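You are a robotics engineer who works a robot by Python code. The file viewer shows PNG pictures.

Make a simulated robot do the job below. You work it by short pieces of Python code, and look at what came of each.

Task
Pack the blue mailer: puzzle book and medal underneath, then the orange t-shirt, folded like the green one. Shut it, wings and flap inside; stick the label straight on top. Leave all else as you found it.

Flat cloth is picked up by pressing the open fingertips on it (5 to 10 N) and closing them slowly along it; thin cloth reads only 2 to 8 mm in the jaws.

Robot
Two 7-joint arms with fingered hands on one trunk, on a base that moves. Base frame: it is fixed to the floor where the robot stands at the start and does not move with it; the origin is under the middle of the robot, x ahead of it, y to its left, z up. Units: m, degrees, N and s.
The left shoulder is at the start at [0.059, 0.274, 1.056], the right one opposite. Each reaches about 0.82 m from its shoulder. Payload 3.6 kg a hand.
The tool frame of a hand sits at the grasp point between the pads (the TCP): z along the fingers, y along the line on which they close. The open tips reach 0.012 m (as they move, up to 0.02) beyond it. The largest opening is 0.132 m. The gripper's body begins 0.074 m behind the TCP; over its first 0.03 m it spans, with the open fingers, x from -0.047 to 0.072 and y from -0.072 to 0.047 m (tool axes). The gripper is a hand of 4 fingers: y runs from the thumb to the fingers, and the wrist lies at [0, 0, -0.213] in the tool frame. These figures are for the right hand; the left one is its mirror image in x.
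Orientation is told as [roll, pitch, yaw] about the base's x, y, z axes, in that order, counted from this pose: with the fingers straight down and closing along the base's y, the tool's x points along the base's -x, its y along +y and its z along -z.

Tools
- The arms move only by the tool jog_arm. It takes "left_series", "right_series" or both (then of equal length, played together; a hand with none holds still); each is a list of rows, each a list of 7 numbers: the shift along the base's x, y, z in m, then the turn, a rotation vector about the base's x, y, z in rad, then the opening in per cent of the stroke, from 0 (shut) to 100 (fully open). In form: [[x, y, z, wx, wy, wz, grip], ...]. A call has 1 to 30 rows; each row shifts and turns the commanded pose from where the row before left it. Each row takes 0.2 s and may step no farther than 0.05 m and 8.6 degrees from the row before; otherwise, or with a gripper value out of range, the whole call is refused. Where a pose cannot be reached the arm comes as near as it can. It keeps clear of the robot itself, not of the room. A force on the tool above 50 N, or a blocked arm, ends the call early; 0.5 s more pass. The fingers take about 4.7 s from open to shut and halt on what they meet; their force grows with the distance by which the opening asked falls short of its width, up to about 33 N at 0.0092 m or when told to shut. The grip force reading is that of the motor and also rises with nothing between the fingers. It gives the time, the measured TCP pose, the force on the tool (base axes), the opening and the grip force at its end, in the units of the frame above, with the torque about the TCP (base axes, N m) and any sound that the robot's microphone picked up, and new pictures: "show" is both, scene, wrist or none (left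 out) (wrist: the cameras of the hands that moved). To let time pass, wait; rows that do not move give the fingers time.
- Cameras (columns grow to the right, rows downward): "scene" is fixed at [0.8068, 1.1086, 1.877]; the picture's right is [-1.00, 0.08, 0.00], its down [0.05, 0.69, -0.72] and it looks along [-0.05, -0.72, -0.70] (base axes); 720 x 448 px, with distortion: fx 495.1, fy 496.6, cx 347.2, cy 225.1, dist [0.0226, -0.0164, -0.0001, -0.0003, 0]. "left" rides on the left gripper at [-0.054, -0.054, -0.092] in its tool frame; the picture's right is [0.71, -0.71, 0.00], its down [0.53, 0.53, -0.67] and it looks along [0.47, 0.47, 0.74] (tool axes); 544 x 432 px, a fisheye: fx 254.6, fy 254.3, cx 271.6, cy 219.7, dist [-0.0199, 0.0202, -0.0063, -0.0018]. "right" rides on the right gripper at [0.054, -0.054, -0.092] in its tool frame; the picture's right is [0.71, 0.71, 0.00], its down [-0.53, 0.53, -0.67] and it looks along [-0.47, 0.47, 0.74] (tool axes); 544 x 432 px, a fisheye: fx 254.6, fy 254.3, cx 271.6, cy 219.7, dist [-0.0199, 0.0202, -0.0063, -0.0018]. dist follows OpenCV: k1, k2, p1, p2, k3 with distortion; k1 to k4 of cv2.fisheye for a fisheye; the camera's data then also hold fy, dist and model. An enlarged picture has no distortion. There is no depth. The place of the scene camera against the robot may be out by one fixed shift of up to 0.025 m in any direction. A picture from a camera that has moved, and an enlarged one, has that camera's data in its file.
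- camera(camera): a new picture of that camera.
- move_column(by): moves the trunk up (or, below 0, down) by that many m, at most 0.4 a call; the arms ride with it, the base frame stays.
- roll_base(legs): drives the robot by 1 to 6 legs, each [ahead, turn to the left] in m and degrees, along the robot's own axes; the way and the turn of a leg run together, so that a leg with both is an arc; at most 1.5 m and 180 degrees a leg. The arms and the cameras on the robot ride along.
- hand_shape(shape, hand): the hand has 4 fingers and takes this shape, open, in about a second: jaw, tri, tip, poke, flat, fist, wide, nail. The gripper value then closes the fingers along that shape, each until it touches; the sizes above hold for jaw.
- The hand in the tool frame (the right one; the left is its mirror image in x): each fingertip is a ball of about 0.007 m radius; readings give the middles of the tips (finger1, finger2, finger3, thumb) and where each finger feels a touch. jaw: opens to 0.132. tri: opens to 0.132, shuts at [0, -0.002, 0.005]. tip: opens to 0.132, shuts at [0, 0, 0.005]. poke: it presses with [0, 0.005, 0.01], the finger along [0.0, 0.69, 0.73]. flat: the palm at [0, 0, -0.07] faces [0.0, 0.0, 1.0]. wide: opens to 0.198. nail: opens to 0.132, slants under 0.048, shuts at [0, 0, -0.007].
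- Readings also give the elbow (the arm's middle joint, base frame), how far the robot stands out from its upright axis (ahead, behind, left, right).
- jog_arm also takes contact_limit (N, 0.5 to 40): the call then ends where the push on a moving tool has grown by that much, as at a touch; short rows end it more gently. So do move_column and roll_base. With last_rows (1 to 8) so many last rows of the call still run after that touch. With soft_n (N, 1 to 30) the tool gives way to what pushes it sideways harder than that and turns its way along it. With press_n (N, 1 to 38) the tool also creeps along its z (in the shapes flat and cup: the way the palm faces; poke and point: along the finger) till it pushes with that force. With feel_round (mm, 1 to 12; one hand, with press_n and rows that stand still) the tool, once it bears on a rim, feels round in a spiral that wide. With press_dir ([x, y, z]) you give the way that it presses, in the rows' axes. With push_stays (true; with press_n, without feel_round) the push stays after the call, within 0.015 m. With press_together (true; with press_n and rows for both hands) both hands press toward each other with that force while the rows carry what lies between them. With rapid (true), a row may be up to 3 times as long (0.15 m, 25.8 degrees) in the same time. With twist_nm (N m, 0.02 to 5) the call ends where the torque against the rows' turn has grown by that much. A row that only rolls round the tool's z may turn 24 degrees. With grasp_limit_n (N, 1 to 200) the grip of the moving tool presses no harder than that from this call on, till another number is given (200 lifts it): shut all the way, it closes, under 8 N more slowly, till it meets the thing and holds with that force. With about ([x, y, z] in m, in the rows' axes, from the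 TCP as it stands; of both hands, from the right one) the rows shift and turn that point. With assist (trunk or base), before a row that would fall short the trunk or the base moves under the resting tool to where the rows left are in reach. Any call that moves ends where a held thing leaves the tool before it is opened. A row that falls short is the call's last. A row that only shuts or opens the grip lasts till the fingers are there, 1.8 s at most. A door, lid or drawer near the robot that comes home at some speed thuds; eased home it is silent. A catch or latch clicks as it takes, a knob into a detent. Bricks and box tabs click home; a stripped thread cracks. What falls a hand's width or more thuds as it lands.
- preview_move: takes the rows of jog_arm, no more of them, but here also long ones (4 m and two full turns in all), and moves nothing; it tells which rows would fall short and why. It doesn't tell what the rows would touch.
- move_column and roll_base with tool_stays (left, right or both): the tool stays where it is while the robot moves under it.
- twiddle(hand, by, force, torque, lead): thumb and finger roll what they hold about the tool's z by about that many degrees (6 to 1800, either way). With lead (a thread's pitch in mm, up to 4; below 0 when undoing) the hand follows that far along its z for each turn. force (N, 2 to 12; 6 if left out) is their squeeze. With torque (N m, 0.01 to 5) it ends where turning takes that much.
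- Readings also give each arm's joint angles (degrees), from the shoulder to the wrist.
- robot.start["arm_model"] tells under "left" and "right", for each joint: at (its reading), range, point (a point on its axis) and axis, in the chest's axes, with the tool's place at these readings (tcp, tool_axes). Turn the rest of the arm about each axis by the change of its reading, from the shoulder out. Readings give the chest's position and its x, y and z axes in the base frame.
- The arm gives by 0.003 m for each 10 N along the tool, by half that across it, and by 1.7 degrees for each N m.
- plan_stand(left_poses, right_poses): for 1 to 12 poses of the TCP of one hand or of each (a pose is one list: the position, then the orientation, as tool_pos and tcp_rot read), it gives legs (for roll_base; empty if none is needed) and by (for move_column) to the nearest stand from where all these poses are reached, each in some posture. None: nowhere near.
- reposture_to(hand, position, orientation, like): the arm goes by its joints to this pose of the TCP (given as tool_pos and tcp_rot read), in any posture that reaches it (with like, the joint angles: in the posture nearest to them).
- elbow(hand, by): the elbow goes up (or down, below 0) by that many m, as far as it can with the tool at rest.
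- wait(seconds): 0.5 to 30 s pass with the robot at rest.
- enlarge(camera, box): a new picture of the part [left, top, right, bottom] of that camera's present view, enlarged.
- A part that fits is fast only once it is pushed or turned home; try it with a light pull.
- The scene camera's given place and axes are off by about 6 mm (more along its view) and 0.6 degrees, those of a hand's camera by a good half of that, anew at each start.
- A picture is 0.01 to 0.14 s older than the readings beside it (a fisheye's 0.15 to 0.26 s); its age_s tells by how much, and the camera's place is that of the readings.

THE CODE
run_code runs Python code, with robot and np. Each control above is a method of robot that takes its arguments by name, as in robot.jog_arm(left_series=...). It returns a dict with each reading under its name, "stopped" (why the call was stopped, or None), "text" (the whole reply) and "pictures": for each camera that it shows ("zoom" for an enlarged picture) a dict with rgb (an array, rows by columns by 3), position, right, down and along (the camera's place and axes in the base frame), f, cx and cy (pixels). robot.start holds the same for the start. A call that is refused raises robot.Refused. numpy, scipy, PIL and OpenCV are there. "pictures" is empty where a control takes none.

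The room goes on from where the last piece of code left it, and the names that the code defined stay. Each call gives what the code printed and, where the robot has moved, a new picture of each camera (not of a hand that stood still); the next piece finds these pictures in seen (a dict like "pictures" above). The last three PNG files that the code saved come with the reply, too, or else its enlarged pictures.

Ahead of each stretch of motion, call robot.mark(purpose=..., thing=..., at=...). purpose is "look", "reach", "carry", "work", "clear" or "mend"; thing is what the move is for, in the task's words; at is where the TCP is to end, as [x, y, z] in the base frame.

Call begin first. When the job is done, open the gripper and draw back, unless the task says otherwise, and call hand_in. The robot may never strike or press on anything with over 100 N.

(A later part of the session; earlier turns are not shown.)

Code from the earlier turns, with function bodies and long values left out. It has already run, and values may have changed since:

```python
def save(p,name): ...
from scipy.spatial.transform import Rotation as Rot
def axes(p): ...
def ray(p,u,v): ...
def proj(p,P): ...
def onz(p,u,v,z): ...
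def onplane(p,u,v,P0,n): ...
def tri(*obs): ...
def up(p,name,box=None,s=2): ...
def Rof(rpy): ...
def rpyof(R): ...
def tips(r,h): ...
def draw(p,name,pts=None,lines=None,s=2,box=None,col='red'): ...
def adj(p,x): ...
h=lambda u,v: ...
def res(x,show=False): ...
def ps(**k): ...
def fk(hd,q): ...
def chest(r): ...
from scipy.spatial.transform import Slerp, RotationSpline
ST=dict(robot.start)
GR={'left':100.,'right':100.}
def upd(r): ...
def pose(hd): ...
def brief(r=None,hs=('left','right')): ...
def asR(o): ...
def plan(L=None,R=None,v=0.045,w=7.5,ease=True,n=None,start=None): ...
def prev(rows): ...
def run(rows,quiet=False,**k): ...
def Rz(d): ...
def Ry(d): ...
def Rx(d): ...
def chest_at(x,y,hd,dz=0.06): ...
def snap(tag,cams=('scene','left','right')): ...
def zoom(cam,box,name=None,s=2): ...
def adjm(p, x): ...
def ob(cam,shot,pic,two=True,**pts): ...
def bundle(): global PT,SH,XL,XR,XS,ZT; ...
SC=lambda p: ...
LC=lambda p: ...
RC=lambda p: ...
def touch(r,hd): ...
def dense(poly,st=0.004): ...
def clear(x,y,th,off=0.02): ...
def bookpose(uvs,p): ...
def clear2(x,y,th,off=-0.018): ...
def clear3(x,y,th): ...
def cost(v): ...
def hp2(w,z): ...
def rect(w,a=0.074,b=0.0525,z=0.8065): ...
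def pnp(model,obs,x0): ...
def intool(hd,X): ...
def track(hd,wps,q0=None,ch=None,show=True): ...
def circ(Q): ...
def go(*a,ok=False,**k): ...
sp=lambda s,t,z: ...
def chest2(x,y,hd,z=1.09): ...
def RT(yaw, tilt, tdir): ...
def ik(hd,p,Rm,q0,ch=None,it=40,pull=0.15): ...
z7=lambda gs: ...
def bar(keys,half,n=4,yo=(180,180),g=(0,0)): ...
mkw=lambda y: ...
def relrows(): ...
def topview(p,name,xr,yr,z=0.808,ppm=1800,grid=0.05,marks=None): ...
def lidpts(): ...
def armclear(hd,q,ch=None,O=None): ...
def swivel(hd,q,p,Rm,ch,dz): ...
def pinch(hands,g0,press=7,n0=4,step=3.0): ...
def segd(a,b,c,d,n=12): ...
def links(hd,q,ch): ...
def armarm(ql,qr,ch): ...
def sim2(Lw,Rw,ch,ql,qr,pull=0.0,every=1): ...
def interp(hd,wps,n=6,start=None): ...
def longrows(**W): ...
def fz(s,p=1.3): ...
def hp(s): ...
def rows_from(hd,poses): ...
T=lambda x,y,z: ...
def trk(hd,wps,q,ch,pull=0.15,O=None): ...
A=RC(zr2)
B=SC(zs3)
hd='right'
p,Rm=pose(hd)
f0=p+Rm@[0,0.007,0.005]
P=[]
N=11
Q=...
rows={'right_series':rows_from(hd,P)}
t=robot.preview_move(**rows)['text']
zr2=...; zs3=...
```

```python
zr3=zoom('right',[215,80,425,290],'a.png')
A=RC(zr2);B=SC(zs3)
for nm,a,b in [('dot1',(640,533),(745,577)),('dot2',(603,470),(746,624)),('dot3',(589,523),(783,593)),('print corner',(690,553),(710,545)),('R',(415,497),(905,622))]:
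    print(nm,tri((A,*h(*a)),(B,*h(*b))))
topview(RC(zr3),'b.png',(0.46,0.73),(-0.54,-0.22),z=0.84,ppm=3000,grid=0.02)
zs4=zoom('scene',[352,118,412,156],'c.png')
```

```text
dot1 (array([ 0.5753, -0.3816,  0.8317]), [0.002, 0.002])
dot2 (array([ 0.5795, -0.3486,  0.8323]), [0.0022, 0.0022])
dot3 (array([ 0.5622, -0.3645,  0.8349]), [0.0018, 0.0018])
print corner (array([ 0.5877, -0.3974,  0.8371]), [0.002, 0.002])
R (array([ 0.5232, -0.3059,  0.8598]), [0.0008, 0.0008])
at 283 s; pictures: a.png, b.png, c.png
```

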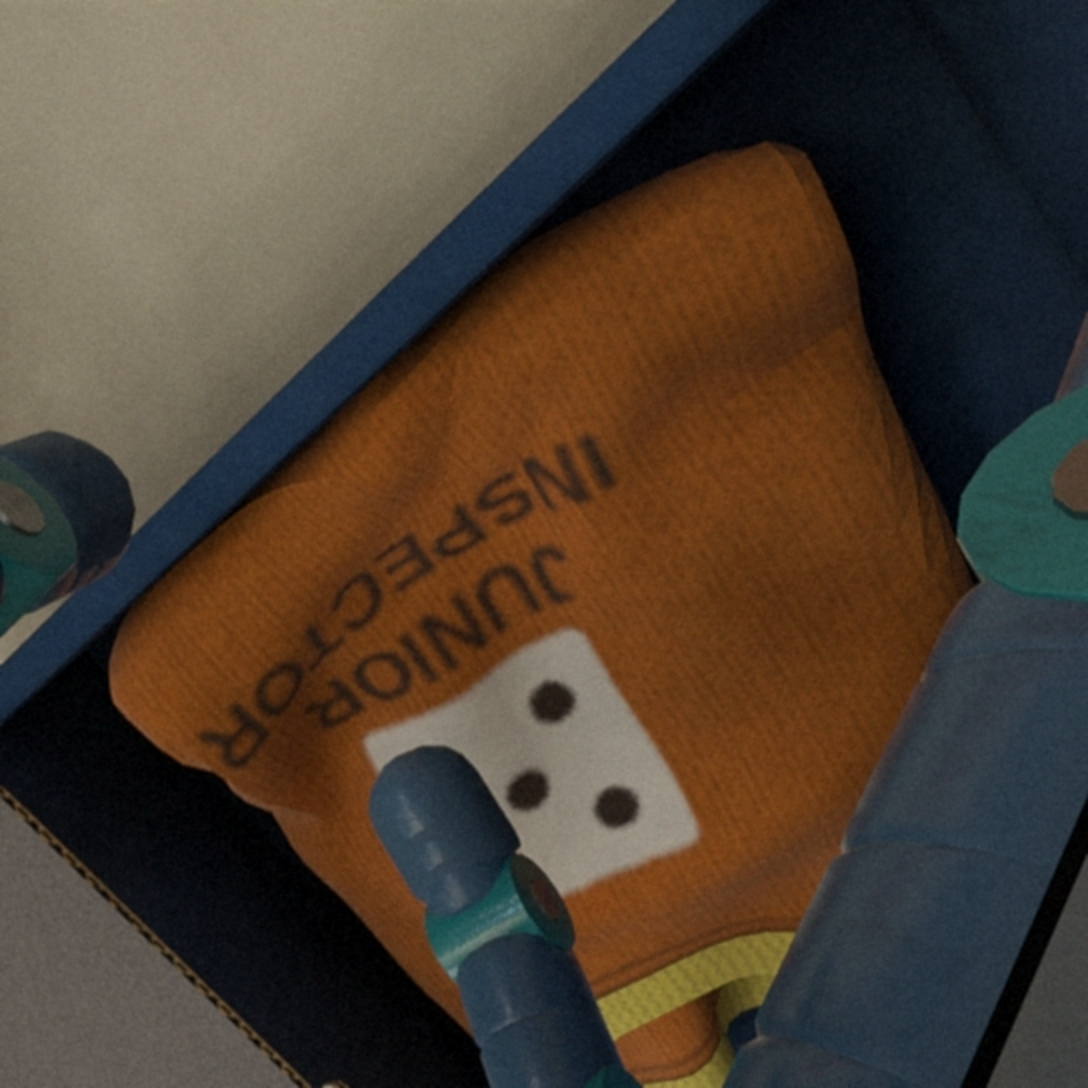

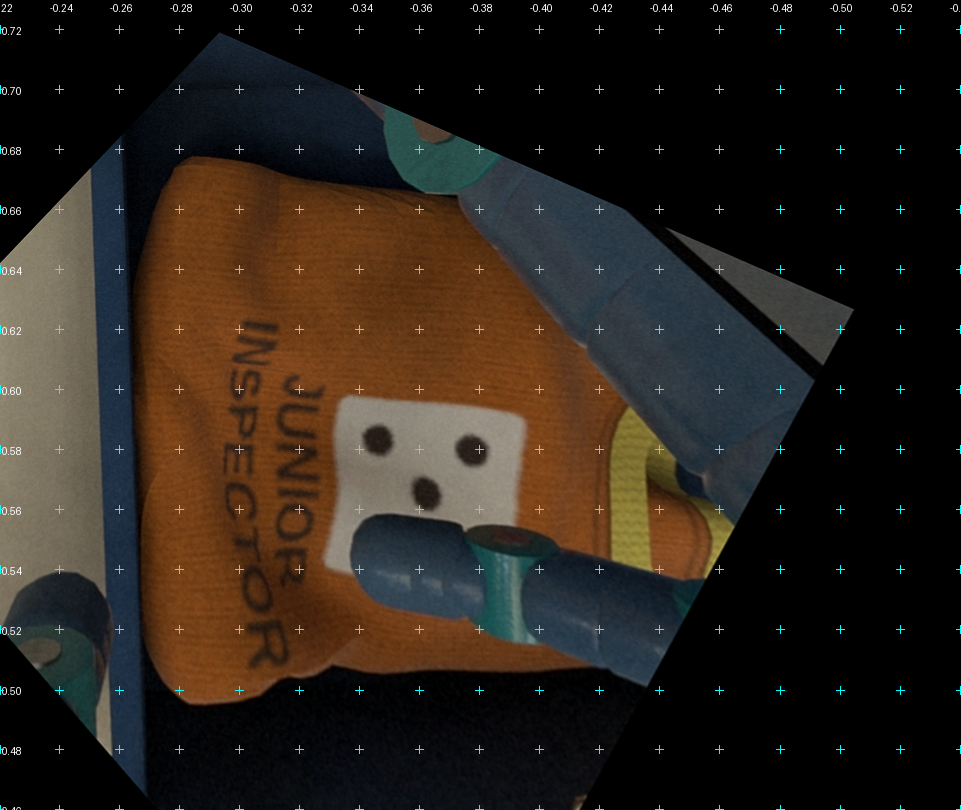

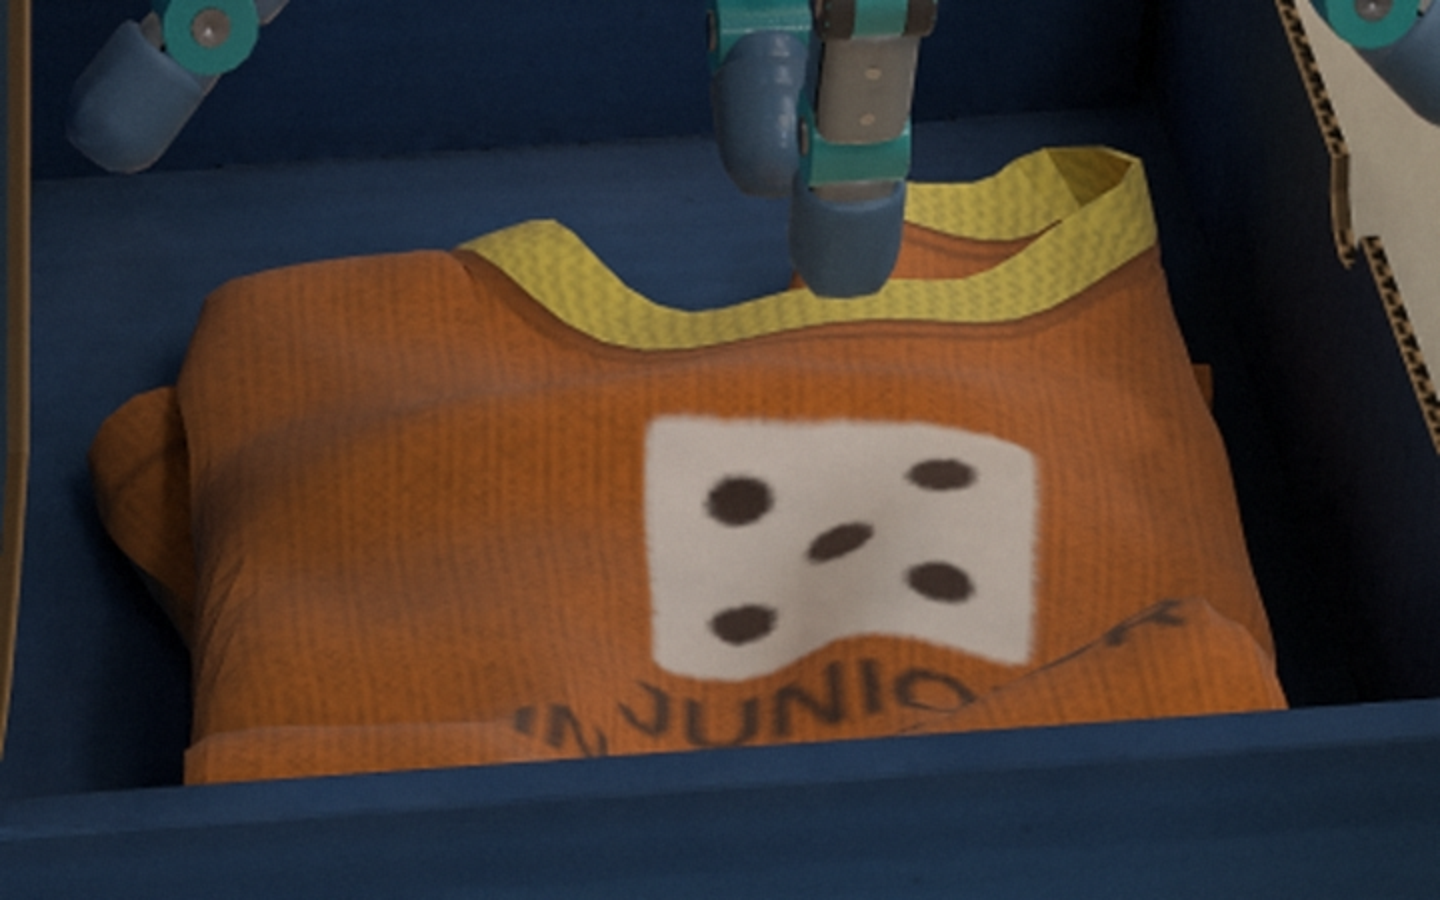

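```python
robot.mark(purpose='reach',thing='orange t-shirt',at=[0.589,-0.368,0.836])
r=go(R=[((0.589,-0.355,0.905),RT(200,3,90),40),((0.589,-0.368,0.838),RT(205,0,0),42)],v=0.03)
robot.mark(purpose='work',thing='orange t-shirt',at=[0.589,-0.39,0.832])
r=run({'right_series':z7([42]*4)+[[0,-0.002,0,0,0,0,42]]+[[0.0001,-0.004,0,0,0,0,42]]*4+[[0,-0.002,0,0,0,0,42]]},press_n=4)
robot.mark(purpose='clear',thing='orange t-shirt',at=[0.575,-0.37,0.95])
r=go(R=[((0.589,-0.388,0.89),RT(205,0,0),42),((0.575,-0.36,0.96),RT(205,0,0),42)],v=0.035)
zs4=zoom('scene',[340,95,425,170],'b.png')
zr2=zoom('right',[100,40,460,360],'c.png')
```

```text
rows 8 every row is in reach
right fingertips at the last pose, as now bent (base frame): [[0.677, -0.327, 0.847], [0.602, -0.394, 0.833], [0.507, -0.406, 0.843], [0.578, -0.341, 0.833]]
t 284.9 stopped: None base [0.2696, 0.0286, -2.0]
  right [0.5892, -0.3675, 0.8379] [-0.1, 0.0, -155.0] F [-0.1, -0.3, 0.1] gap 0.0539 gf 0.0 q [90.0, 95.3, -105.8, 130.4, -91.7, 62.5, -66.1]
  * right joints allow a turn about the tool's z of [230.0, -100.0]
t 287.4 stopped: None base [0.2696, 0.0286, -2.0]
  right [0.5894, -0.3864, 0.8334] [-0.4, 0.1, -155.2] F [0.0, 0.7, 3.6] gap 0.0434 gf 1.2 q [88.5, 97.3, -106.0, 128.2, -90.8, 61.5, -70.8]
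  * right joints allow a turn about the tool's z of [240.0, -100.0]
rows 6 every row is in reach
right fingertips at the last pose, as now bent (base frame): [[0.657, -0.323, 0.962], [0.586, -0.385, 0.954], [0.494, -0.399, 0.962], [0.564, -0.337, 0.953]]
t 289.1 stopped: None base [0.2696, 0.0286, -2.0]
  right [0.5757, -0.3605, 0.9579] [0.5, -0.1, -154.8] F [0.2, -0.4, -0.5] gap 0.0563 gf 0.2 q [101.2, 103.8, -92.6, 133.8, -74.7, 81.2, -69.5]
  * right joints allow a turn about the tool's z of [240.0, -100.0]
at 289 s; pictures: scene, right, b.png, c.png
```

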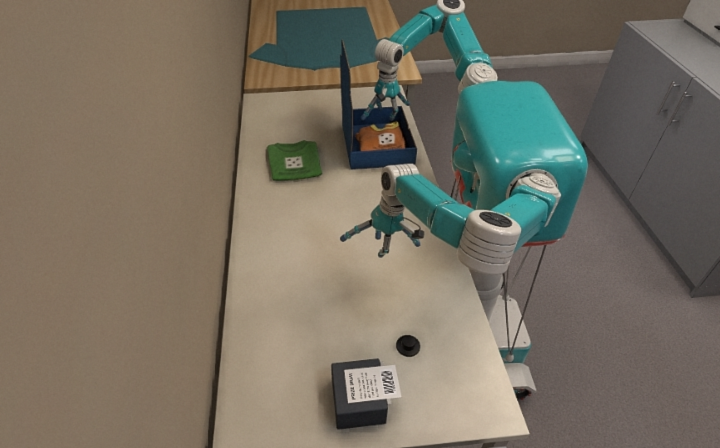

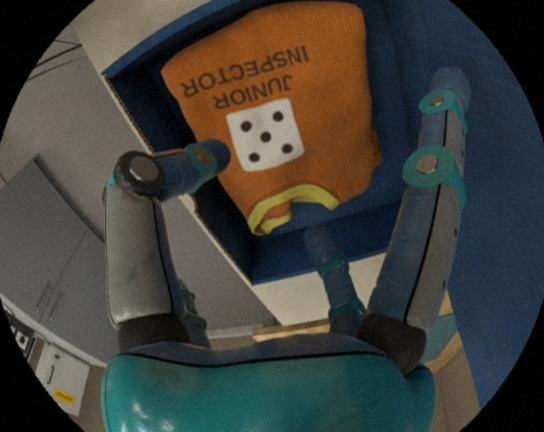

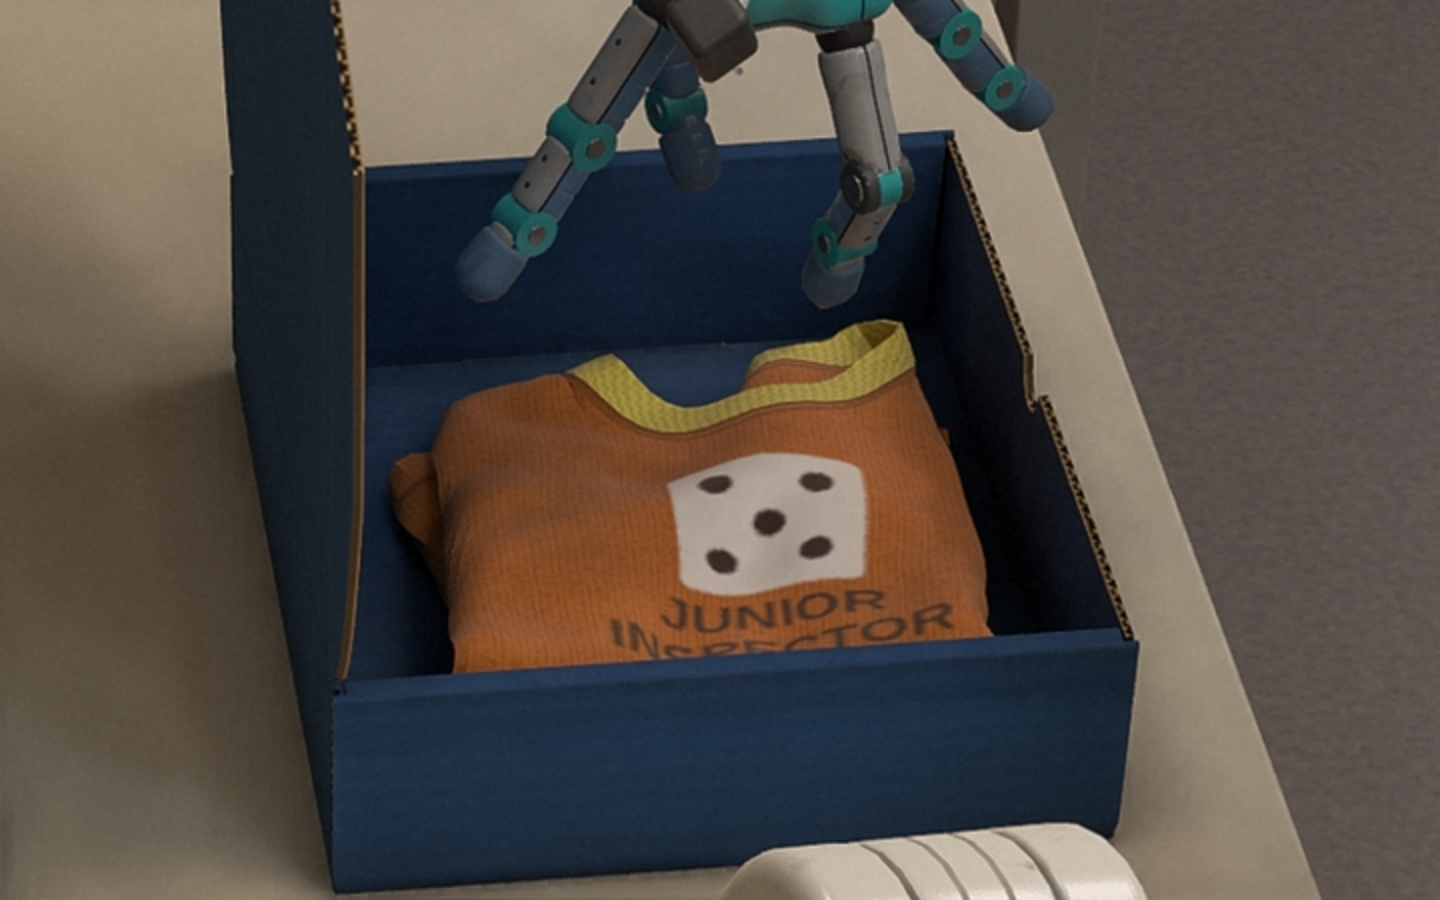

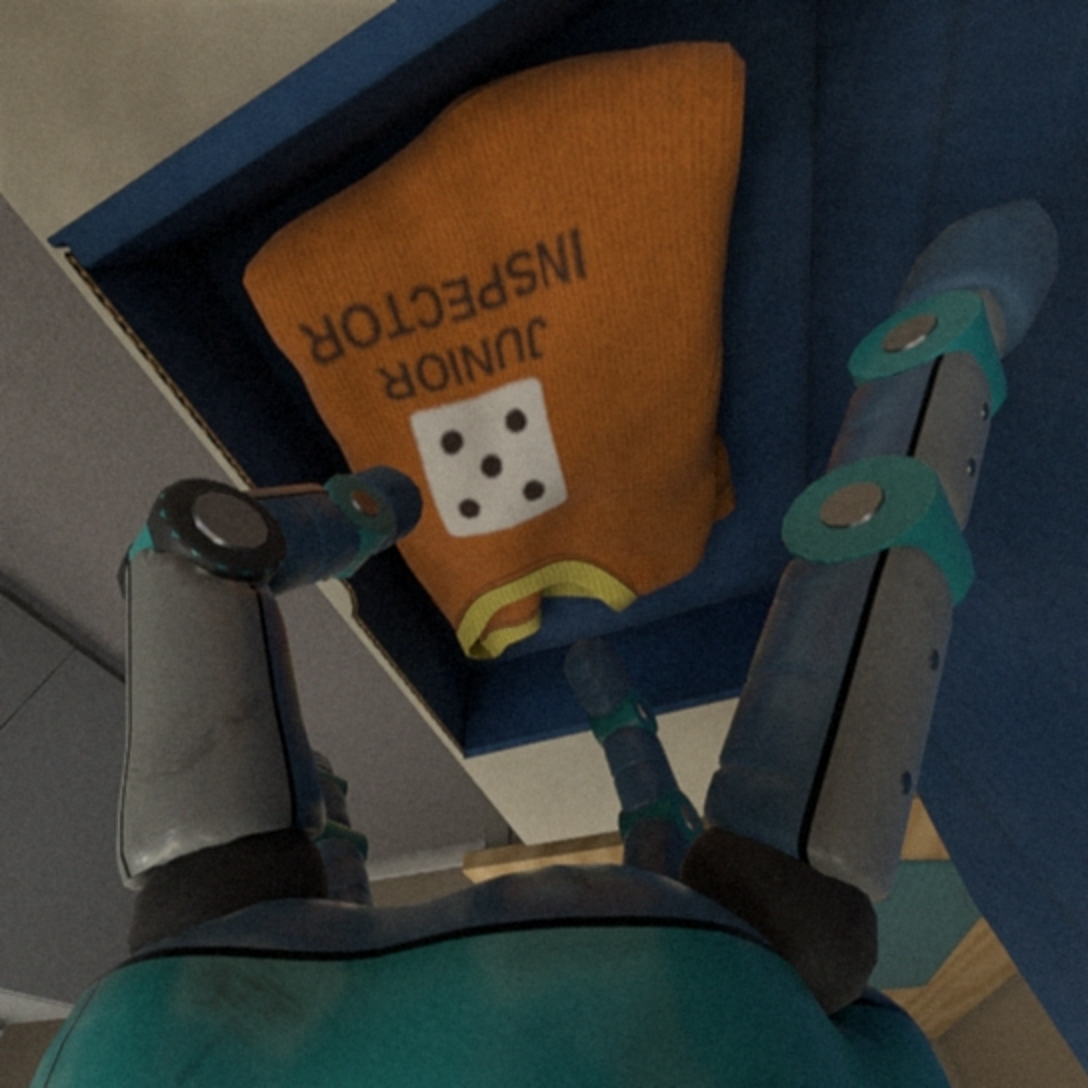

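```python
topview(RC(zr2),'a.png',(0.46,0.73),(-0.54,-0.22),z=0.832,ppm=3000,grid=0.02)
S=SC(robot.camera(camera='scene')['pictures']['scene'])
for uv in [(717,296),(585,140),(583,138),(420,60),(600,52)]: print(uv,onz(S,*uv,0.0).round(2))
print(ST['stands out'],ST['robot x, y, heading'])
zz=zoom('scene',[400,0,720,320],'b.png')
```

```text
(717, 296) [-1.01 -0.19  0.  ]
(585, 140) [-0.93 -1.46  0.  ]
(583, 138) [-0.93 -1.48  0.  ]
(420, 60) [-0.07 -2.66  0.  ]
(600, 52) [-1.58 -2.67  0.  ]
[0.5, 0.26, 0.58, 0.65] [0.2696, 0.0286, -2.0]
at 289 s; pictures: a.png, b.png
```

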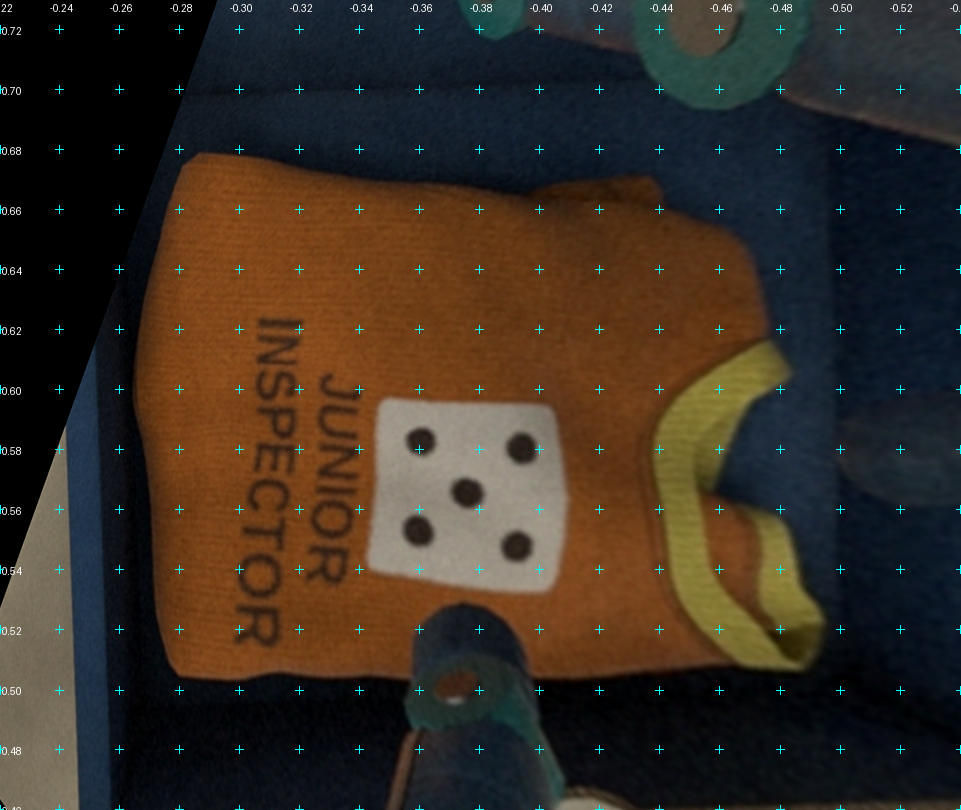

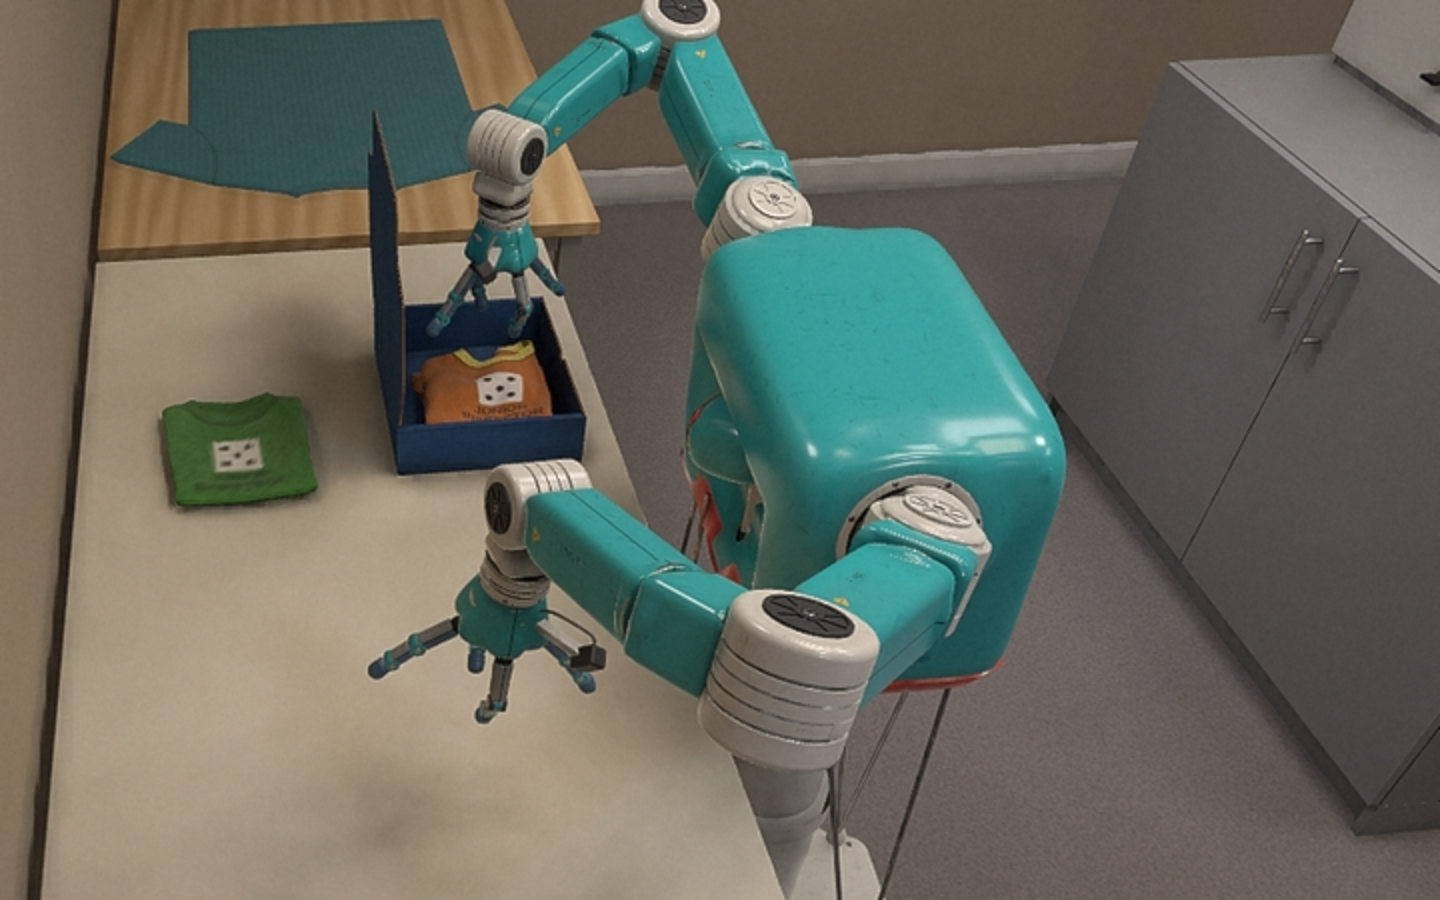

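```python
BX=dict(O=np.array([0.7055,-0.386,0.875]),yaw=1.5,half=0.128,L=0.225)
def lidf(th):
    Q=Rz(BX['yaw']); t=np.radians(th)
    return Q@np.array([-np.cos(t),0,np.sin(t)]),Q@np.array([-np.sin(t),0,-np.cos(t)]),Q[:,1]
def frame(z,ref,roll):
    z=z/np.linalg.norm(z); y=ref-z*(z@ref); y/=np.linalg.norm(y); y=Rot.from_rotvec(z*np.radians(roll)).apply(y)
    return np.c_[np.cross(y,z),y,z]
def wingpose(hd,th,ph,r=0.04,s=0.177,tau=50,roll=45,lag=0,back=0):
    sg=1 if hd=='left' else -1; u,n,e=lidf(th); e=e*sg
    W=lambda a:(np.cos(np.radians(a))*e+np.sin(np.radians(a))*n,np.cos(np.radians(a))*n-np.sin(np.radians(a))*e)
    w,m=W(ph); p=BX['O']+BX['half']*e+s*u+r*w
    w2,m2=W(ph-lag); z=-(np.sin(np.radians(tau))*w2+np.cos(np.radians(tau))*u)
    return p-(0.005+back)*z,frame(z,-m2,roll*sg)
def camdir(hd,Rm): return (Rm@[-1 if hd=='left' else 1,-1,0]/2**.5).round(1)
for bx in (0.15,):
  ch=chest2(bx,-0.40,1.5)
  for roll in (45,-45,135,-135):
    print('roll',roll,'cam',camdir('left',wingpose('left',90,0,roll=roll)[1]),camdir('right',wingpose('right',90,0,roll=roll)[1]))
    for hd in ('left','right'):
        trk(hd,[wingpose(hd,90,0,roll=roll,back=0.06)]+[wingpose(hd,90,a,roll=roll,lag=max(0,a-80)*0.4) for a in (0,45,90,125)],ST[hd+'_joint angles'],ch)
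```

```text
roll 45 cam [-1. -0.  0.] [-1. -0.  0.]
l [ 0.7   -0.168  1.094] [  40.  -33. -146.] q [ 89.  64. -66.  68. 140. -80. -19.] err 0.0 elb [0.43 0.08 1.17] lid 0.055
l [ 0.701 -0.214  1.055] [  40.  -33. -146.] q [ 86.  60. -65.  74. 137. -72. -16.] err 0.0 elb [0.44 0.07 1.15] lid 0.003
l [ 0.67  -0.228  1.055] [  40.  -33. -101.] q [ 98.  76. -81. 116.  89. -38.  69.] err 0.0 elb [0.38 0.11 1.2 ] lid 0.003
l [ 0.658 -0.259  1.055] [ 40. -33. -60.] q [101.  56. -75. 123.  57. -83. 134.] err 0.0 elb [0.45 0.03 1.2 ] lid 0.034
l [ 0.666 -0.283  1.055] [ 40. -33. -39.] q [ 106.   41.  -78.  111.   59. -100.  151.] err 0.0 elb [ 0.48 -0.05  1.21] lid 0.041
r [ 0.711 -0.604  1.094] [ 40.  33. -31.] q [  69.   36.   -0.   68.  -90.  112. -171.] err 0.044 elb [ 0.49 -0.79  1.04] lid 0.061
r [ 0.71  -0.558  1.055] [ 40.  33. -31.] q [  65.   34.   -6.   74.  -90.  104. -171.] err 0.0404 elb [ 0.49 -0.78  1.02] lid 0.002
r [ 0.679 -0.546  1.055] [ 40.  33. -76.] q [  84.   74.  -63.  116.  -95.   47. -112.] err 0.011 elb [ 0.41 -0.91  1.16] lid 0.002
r [ 0.665 -0.515  1.055] [  40.   33. -117.] q [ 104.   57.  -79.  123. -122.   80.  -44.] err 0.0 elb [ 0.47 -0.82  1.22] lid 0.035
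r [ 0.672 -0.491  1.055] [  40.   33. -138.] q [ 112.   42.  -85.  111. -116.   94.  -26.] err 0.0 elb [ 0.49 -0.73  1.24] lid 0.041
roll -45 cam [ 0.  -0.6  0.8] [-0.   0.6  0.8]
l [ 0.7   -0.168  1.094] [-40. -33. -31.] q [ 89.  64. -65.  68. 140. -80.  71.] err 0.0 elb [0.43 0.08 1.17] lid 0.049
l [ 0.701 -0.214  1.055] [-40. -33. -31.] q [ 86.  60. -65.  74. 137. -72.  74.] err 0.0 elb [0.44 0.07 1.15] lid 0.003
l [ 0.67  -0.228  1.055] [-40. -33.  14.] q [ 99.  76. -83. 116.  89. -38. 159.] err 0.0 elb [0.38 0.11 1.21] lid 0.003
l [ 0.658 -0.259  1.055] [-40. -33.  55.] q [  60.   14.  -19.  122.   13. -114.  171.] err 0.0402 elb [ 0.46 -0.1   0.95] lid 0.034
l [ 0.666 -0.283  1.055] [-40. -33.  76.] q [  58.  -22.   -5.  109.  -46. -114.  150.] err 0.0082 elb [ 0.4  -0.27  0.93] lid 0.037
r [ 0.711 -0.604  1.094] [ -40.   33. -146.] q [  94.   65.  -75.   68.  -33.   78. -112.] err 0.0 elb [ 0.45 -0.86  1.18] lid 0.062
r [ 0.71  -0.558  1.055] [ -40.   33. -146.] q [  92.   62.  -77.   74.  -35.   69. -111.] err 0.0 elb [ 0.46 -0.85  1.17] lid 0.002
r [ 0.679 -0.546  1.055] [-40.  33. 169.] q [102.  77. -86. 116. -90.  36. -21.] err 0.0 elb [ 0.4  -0.9   1.22] lid 0.001
r [ 0.665 -0.515  1.055] [-40.  33. 128.] q [ 104.   57.  -79.  123. -122.   80.   46.] err 0.0 elb [ 0.47 -0.82  1.22] lid 0.035
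r [ 0.672 -0.491  1.055] [-40.  33. 107.] q [ 112.   42.  -85.  111. -116.   94.   64.] err 0.0 elb [ 0.49 -0.73  1.24] lid 0.041
roll 135 cam [-0.   0.6 -0.8] [ 0.  -0.6 -0.8]
l [ 0.7   -0.168  1.094] [ 40.  33. 149.] q [  88.   63.  -63.   68.  139.  -80. -108.] err 0.0 elb [0.43 0.08 1.16] lid 0.058
l [ 0.701 -0.214  1.055] [ 40.  33. 149.] q [  85.   60.  -63.   74.  136.  -73. -105.] err 0.0 elb [0.44 0.07 1.14] lid 0.003
l [ 0.67  -0.228  1.055] [  40.   33. -166.] q [ 97.  76. -80. 116.  89. -39. -21.] err 0.0 elb [0.38 0.11 1.2 ] lid 0.003
l [ 0.658 -0.259  1.055] [  40.   33. -125.] q [103.  57. -78. 123.  58. -81.  45.] err 0.0 elb [0.45 0.03 1.21] lid 0.034
l [ 0.666 -0.283  1.055] [  40.   33. -104.] q [110.  41. -83. 111.  62. -96.  63.] err 0.0 elb [ 0.47 -0.05  1.23] lid 0.041
r [ 0.711 -0.604  1.094] [ 40. -33.  34.] q [ 98.  66. -82.  68. -29.  76.  65.] err 0.0 elb [ 0.44 -0.86  1.2 ] lid 0.062
r [ 0.71  -0.558  1.055] [ 40. -33.  34.] q [ 95.  62. -81.  74. -31.  67.  67.] err 0.0 elb [ 0.46 -0.85  1.18] lid 0.002
r [ 0.679 -0.546  1.055] [ 40. -33. -11.] q [105.  77. -90. 116. -89.  34. 159.] err 0.0 elb [ 0.4  -0.9   1.22] lid 0.001
r [ 0.665 -0.515  1.055] [ 40. -33. -52.] q [  60.   16.  -19.  122. -163.  114.  171.] err 0.041 elb [ 0.48 -0.69  0.95] lid 0.035
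r [ 0.672 -0.491  1.055] [ 40. -33. -73.] q [  66.   10.  -30.  115. -163.  114.  171.] err 0.1529 elb [ 0.49 -0.65  0.97] lid 0.05
roll -135 cam [ 1.  0. -0.] [ 1.  0. -0.]
l [ 0.7   -0.168  1.094] [-40.  33.  34.] q [  69.   36.   -0.   68.   90. -111. -171.] err 0.0436 elb [0.47 0.01 1.04] lid 0.06
l [ 0.701 -0.214  1.055] [-40.  33.  34.] q [  65.   33.   -6.   74.   90. -104. -171.] err 0.04 elb [ 0.47 -0.    1.02] lid 0.003
l [ 0.67  -0.228  1.055] [-40.  33.  79.] q [  84.   73.  -63.  116.   85.  -47. -112.] err 0.0105 elb [0.39 0.12 1.16] lid 0.003
l [ 0.658 -0.259  1.055] [-40.  33. 120.] q [103.  57. -78. 123.  58. -81. -45.] err 0.0 elb [0.45 0.03 1.21] lid 0.034
l [ 0.666 -0.283  1.055] [-40.  33. 141.] q [110.  41. -83. 111.  62. -96. -27.] err 0.0 elb [ 0.47 -0.05  1.23] lid 0.041
r [ 0.711 -0.604  1.094] [-40. -33. 149.] q [ 97.  65. -80.  68. -30.  76. -24.] err 0.0 elb [ 0.45 -0.86  1.19] lid 0.062
r [ 0.71  -0.558  1.055] [-40. -33. 149.] q [ 94.  62. -80.  74. -32.  68. -22.] err 0.0 elb [ 0.46 -0.85  1.18] lid 0.002
r [ 0.679 -0.546  1.055] [-40. -33. 104.] q [102.  77. -87. 116. -90.  35.  69.] err 0.0 elb [ 0.4  -0.9   1.22] lid 0.001
r [ 0.665 -0.515  1.055] [-40. -33.  63.] q [ 102.   57.  -76.  123. -123.   82.  135.] err 0.0 elb [ 0.47 -0.82  1.21] lid 0.035
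r [ 0.672 -0.491  1.055] [-40. -33.  42.] q [ 108.   41.  -80.  111. -119.   98.  152.] err 0.0 elb [ 0.5  -0.73  1.22] lid 0.041
at 289 s; pictures: none, as the robot has not moved
```

```python
def simlegs(p,legs):
    x,y,hh=p
    for d,a in legs:
        for i in range(50):
            hh+=a/100; x+=d/50*np.cos(np.radians(hh)); y+=d/50*np.sin(np.radians(hh)); hh+=a/100
        print(round(x,3),round(y,3),round(hh,1))
legs=[[-0.36,62],[-0.27,0],[0,-58.5]]
simlegs(ST['robot x, y, heading'],legs)
robot.mark(purpose='reach',thing='blue mailer',at=[0.47,-0.77,0.96])
for hd in ('right','left'):
    upd(robot.hand_shape(shape='jaw',hand=hd)); GR[hd]=100
r=upd(robot.roll_base(legs=legs)); brief(r)
```

```text
-0.03 -0.138 60.0
-0.165 -0.371 60.0
-0.165 -0.371 1.5
t 298.9 stopped: None base [-0.1627, -0.3383, 1.1]
  left [0.2222, -0.0897, 0.9605] [1.2, 10.2, -177.7] F [0.1, -0.4, 0.1] gap 0.1316 gf 0.1 q [107.2, 76.6, -92.9, 129.9, 97.4, -72.2, -15.5]
  right [0.163, -0.712, 0.9576] [0.4, -0.2, -151.5] F [0.0, -0.2, -0.4] gap 0.1305 gf 0.1 q [100.8, 104.0, -92.4, 133.6, -74.6, 81.3, -69.9]
at 299 s; pictures: scene, right, left
```

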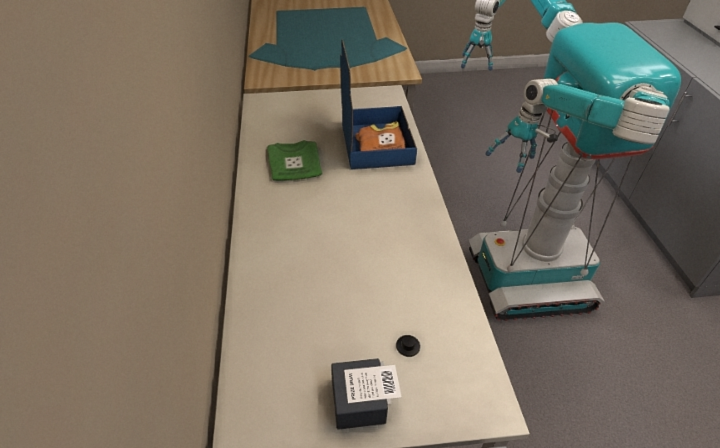

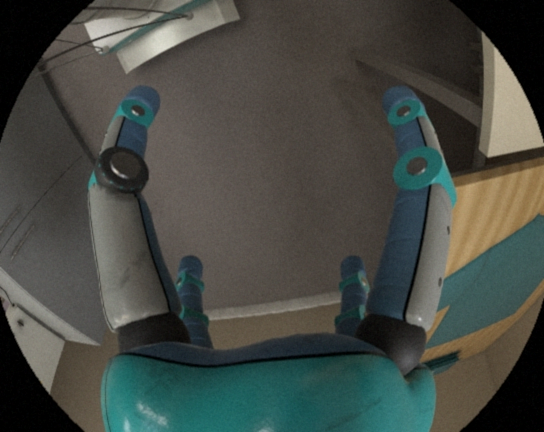

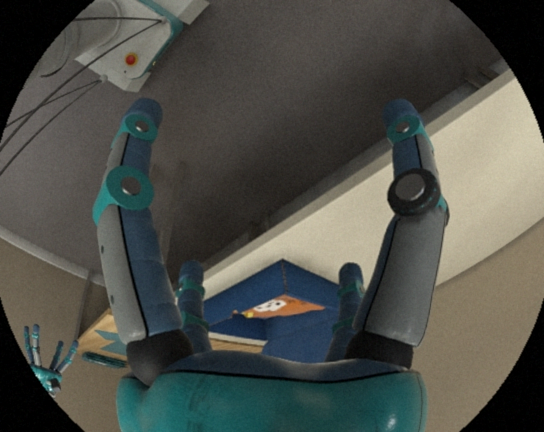

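```python
legs=[[0.16,-22],[0.16,22.4]]
simlegs(ST['robot x, y, heading'],legs)
r=upd(robot.roll_base(legs=legs)); brief(r); print(r['chest position'])
```

```text
-0.006 -0.366 -20.9
0.151 -0.392 1.5
t 302.2 stopped: None base [0.151, -0.4007, 1.5]
  left [0.5328, -0.1507, 0.9608] [1.2, 10.2, -177.4] F [-0.5, 0.1, 0.1] gap 0.1316 gf 0.1 q [107.1, 76.6, -92.8, 129.9, 97.3, -72.3, -15.5]
  right [0.477, -0.7736, 0.9581] [0.4, -0.2, -151.2] F [-0.1, -0.7, -0.2] gap 0.1305 gf 0.0 q [100.6, 104.0, -92.2, 133.6, -74.6, 81.3, -69.9]
[0.1605, -0.4014, 1.0914]
at 302 s; pictures: scene, right, left
```

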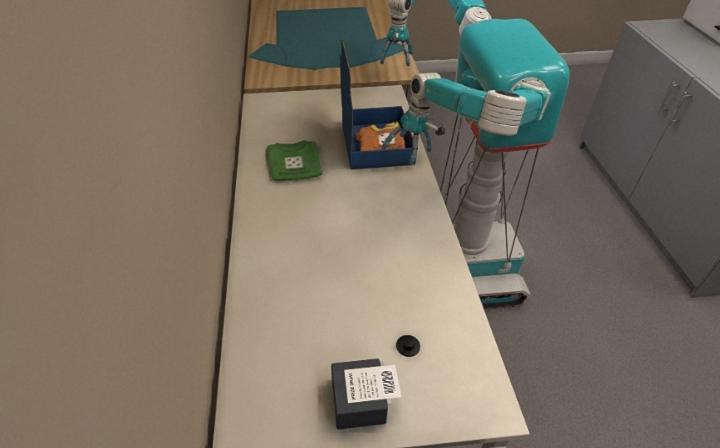

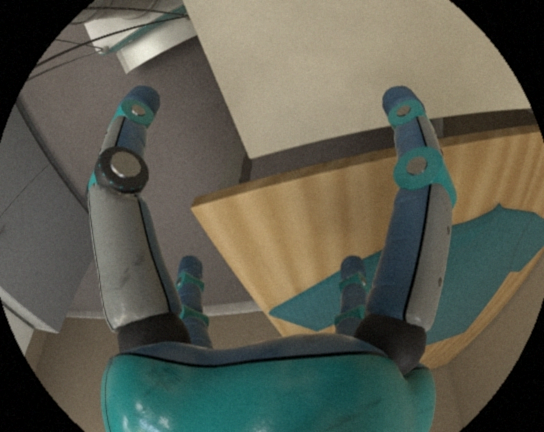

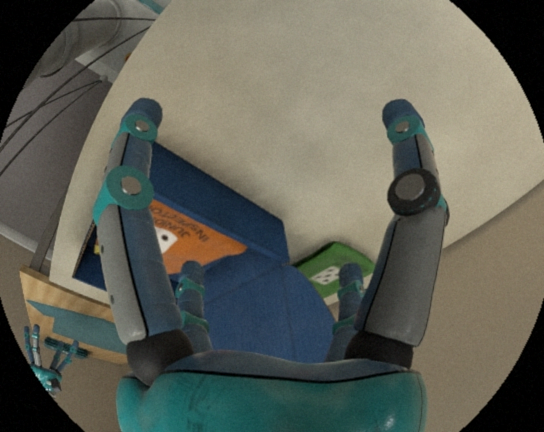

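```python
ROLL={'left':135,'right':-45}
W={}
for hd,mid in (('left',(0.625,-0.105,1.07)),('right',(0.61,-0.69,1.07))):
    p,Q=wingpose(hd,90,0,roll=ROLL[hd],back=0.075); Qm=Slerp([0,1],Rot.from_matrix([pose(hd)[1],Q]))(0.6).as_matrix()
    W[hd]=[(mid,Qm,60),(p,Q,36)]; trk(hd,W[hd],ST[hd+'_joint angles'],chest(ST),pull=0)
robot.mark(purpose='reach',thing='wings',at=wingpose('left',90,0)[0].round(3).tolist())
r=go(L=W['left'],R=W['right'],n=16)
zl=zoom('left',[120,60,420,360],'a.png'); zr=zoom('right',[120,60,420,360],'b.png'); zs=zoom('scene',[280,0,440,130],'c.png')
```

```text
l [ 0.625 -0.105  1.07 ] [ 26.  21. 161.] q [ 99.  85. -81.  98. 131. -70. -84.] err 0.0 elb [0.33 0.14 1.21] lid 0.116
l [ 0.699 -0.157  1.103] [ 40.  33. 149.] q [  94.   65.  -74.   66.  146.  -80. -113.] err 0.0 elb [0.42 0.08 1.19] lid 0.078
r [ 0.61 -0.69  1.07] [ -23.   19. -145.] q [103.  87. -85.  98. -45.  77. -97.] err 0.0 elb [ 0.35 -0.93  1.22] lid 0.146
r [ 0.712 -0.615  1.103] [ -40.   33. -146.] q [  97.   66.  -79.   67.  -30.   79. -115.] err 0.0 elb [ 0.44 -0.87  1.2 ] lid 0.077
rows 16 every row is in reach
left fingertips at the last pose, as now bent (base frame): [[0.648, -0.129, 1.06], [0.65, -0.196, 1.138], [0.753, -0.193, 1.139], [0.751, -0.126, 1.06]]
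right fingertips at the last pose, as now bent (base frame): [[0.763, -0.577, 1.139], [0.764, -0.642, 1.06], [0.662, -0.644, 1.06], [0.66, -0.579, 1.139]]
t 305.9 stopped: None base [0.1509, -0.4007, 1.5]
  left [0.7003, -0.1575, 1.1031] [40.1, 33.0, 148.8] F [-0.3, 0.4, 0.7] gap 0.0437 gf 0.1 q [93.1, 65.3, -71.9, 66.7, 145.2, -80.2, -112.2]
  right [0.7121, -0.6149, 1.1029] [-40.1, 32.9, -146.1] F [-0.4, 0.0, -1.4] gap 0.0458 gf 0.0 q [96.0, 66.0, -77.3, 67.4, -31.5, 78.4, -113.5]
  * left joints allow a turn about the tool's z of [70.0, -290.0]
  * right joints allow a turn about the tool's z of [310.0, -60.0]
at 306 s; pictures: scene, right, left, a.png, b.png, c.png
```

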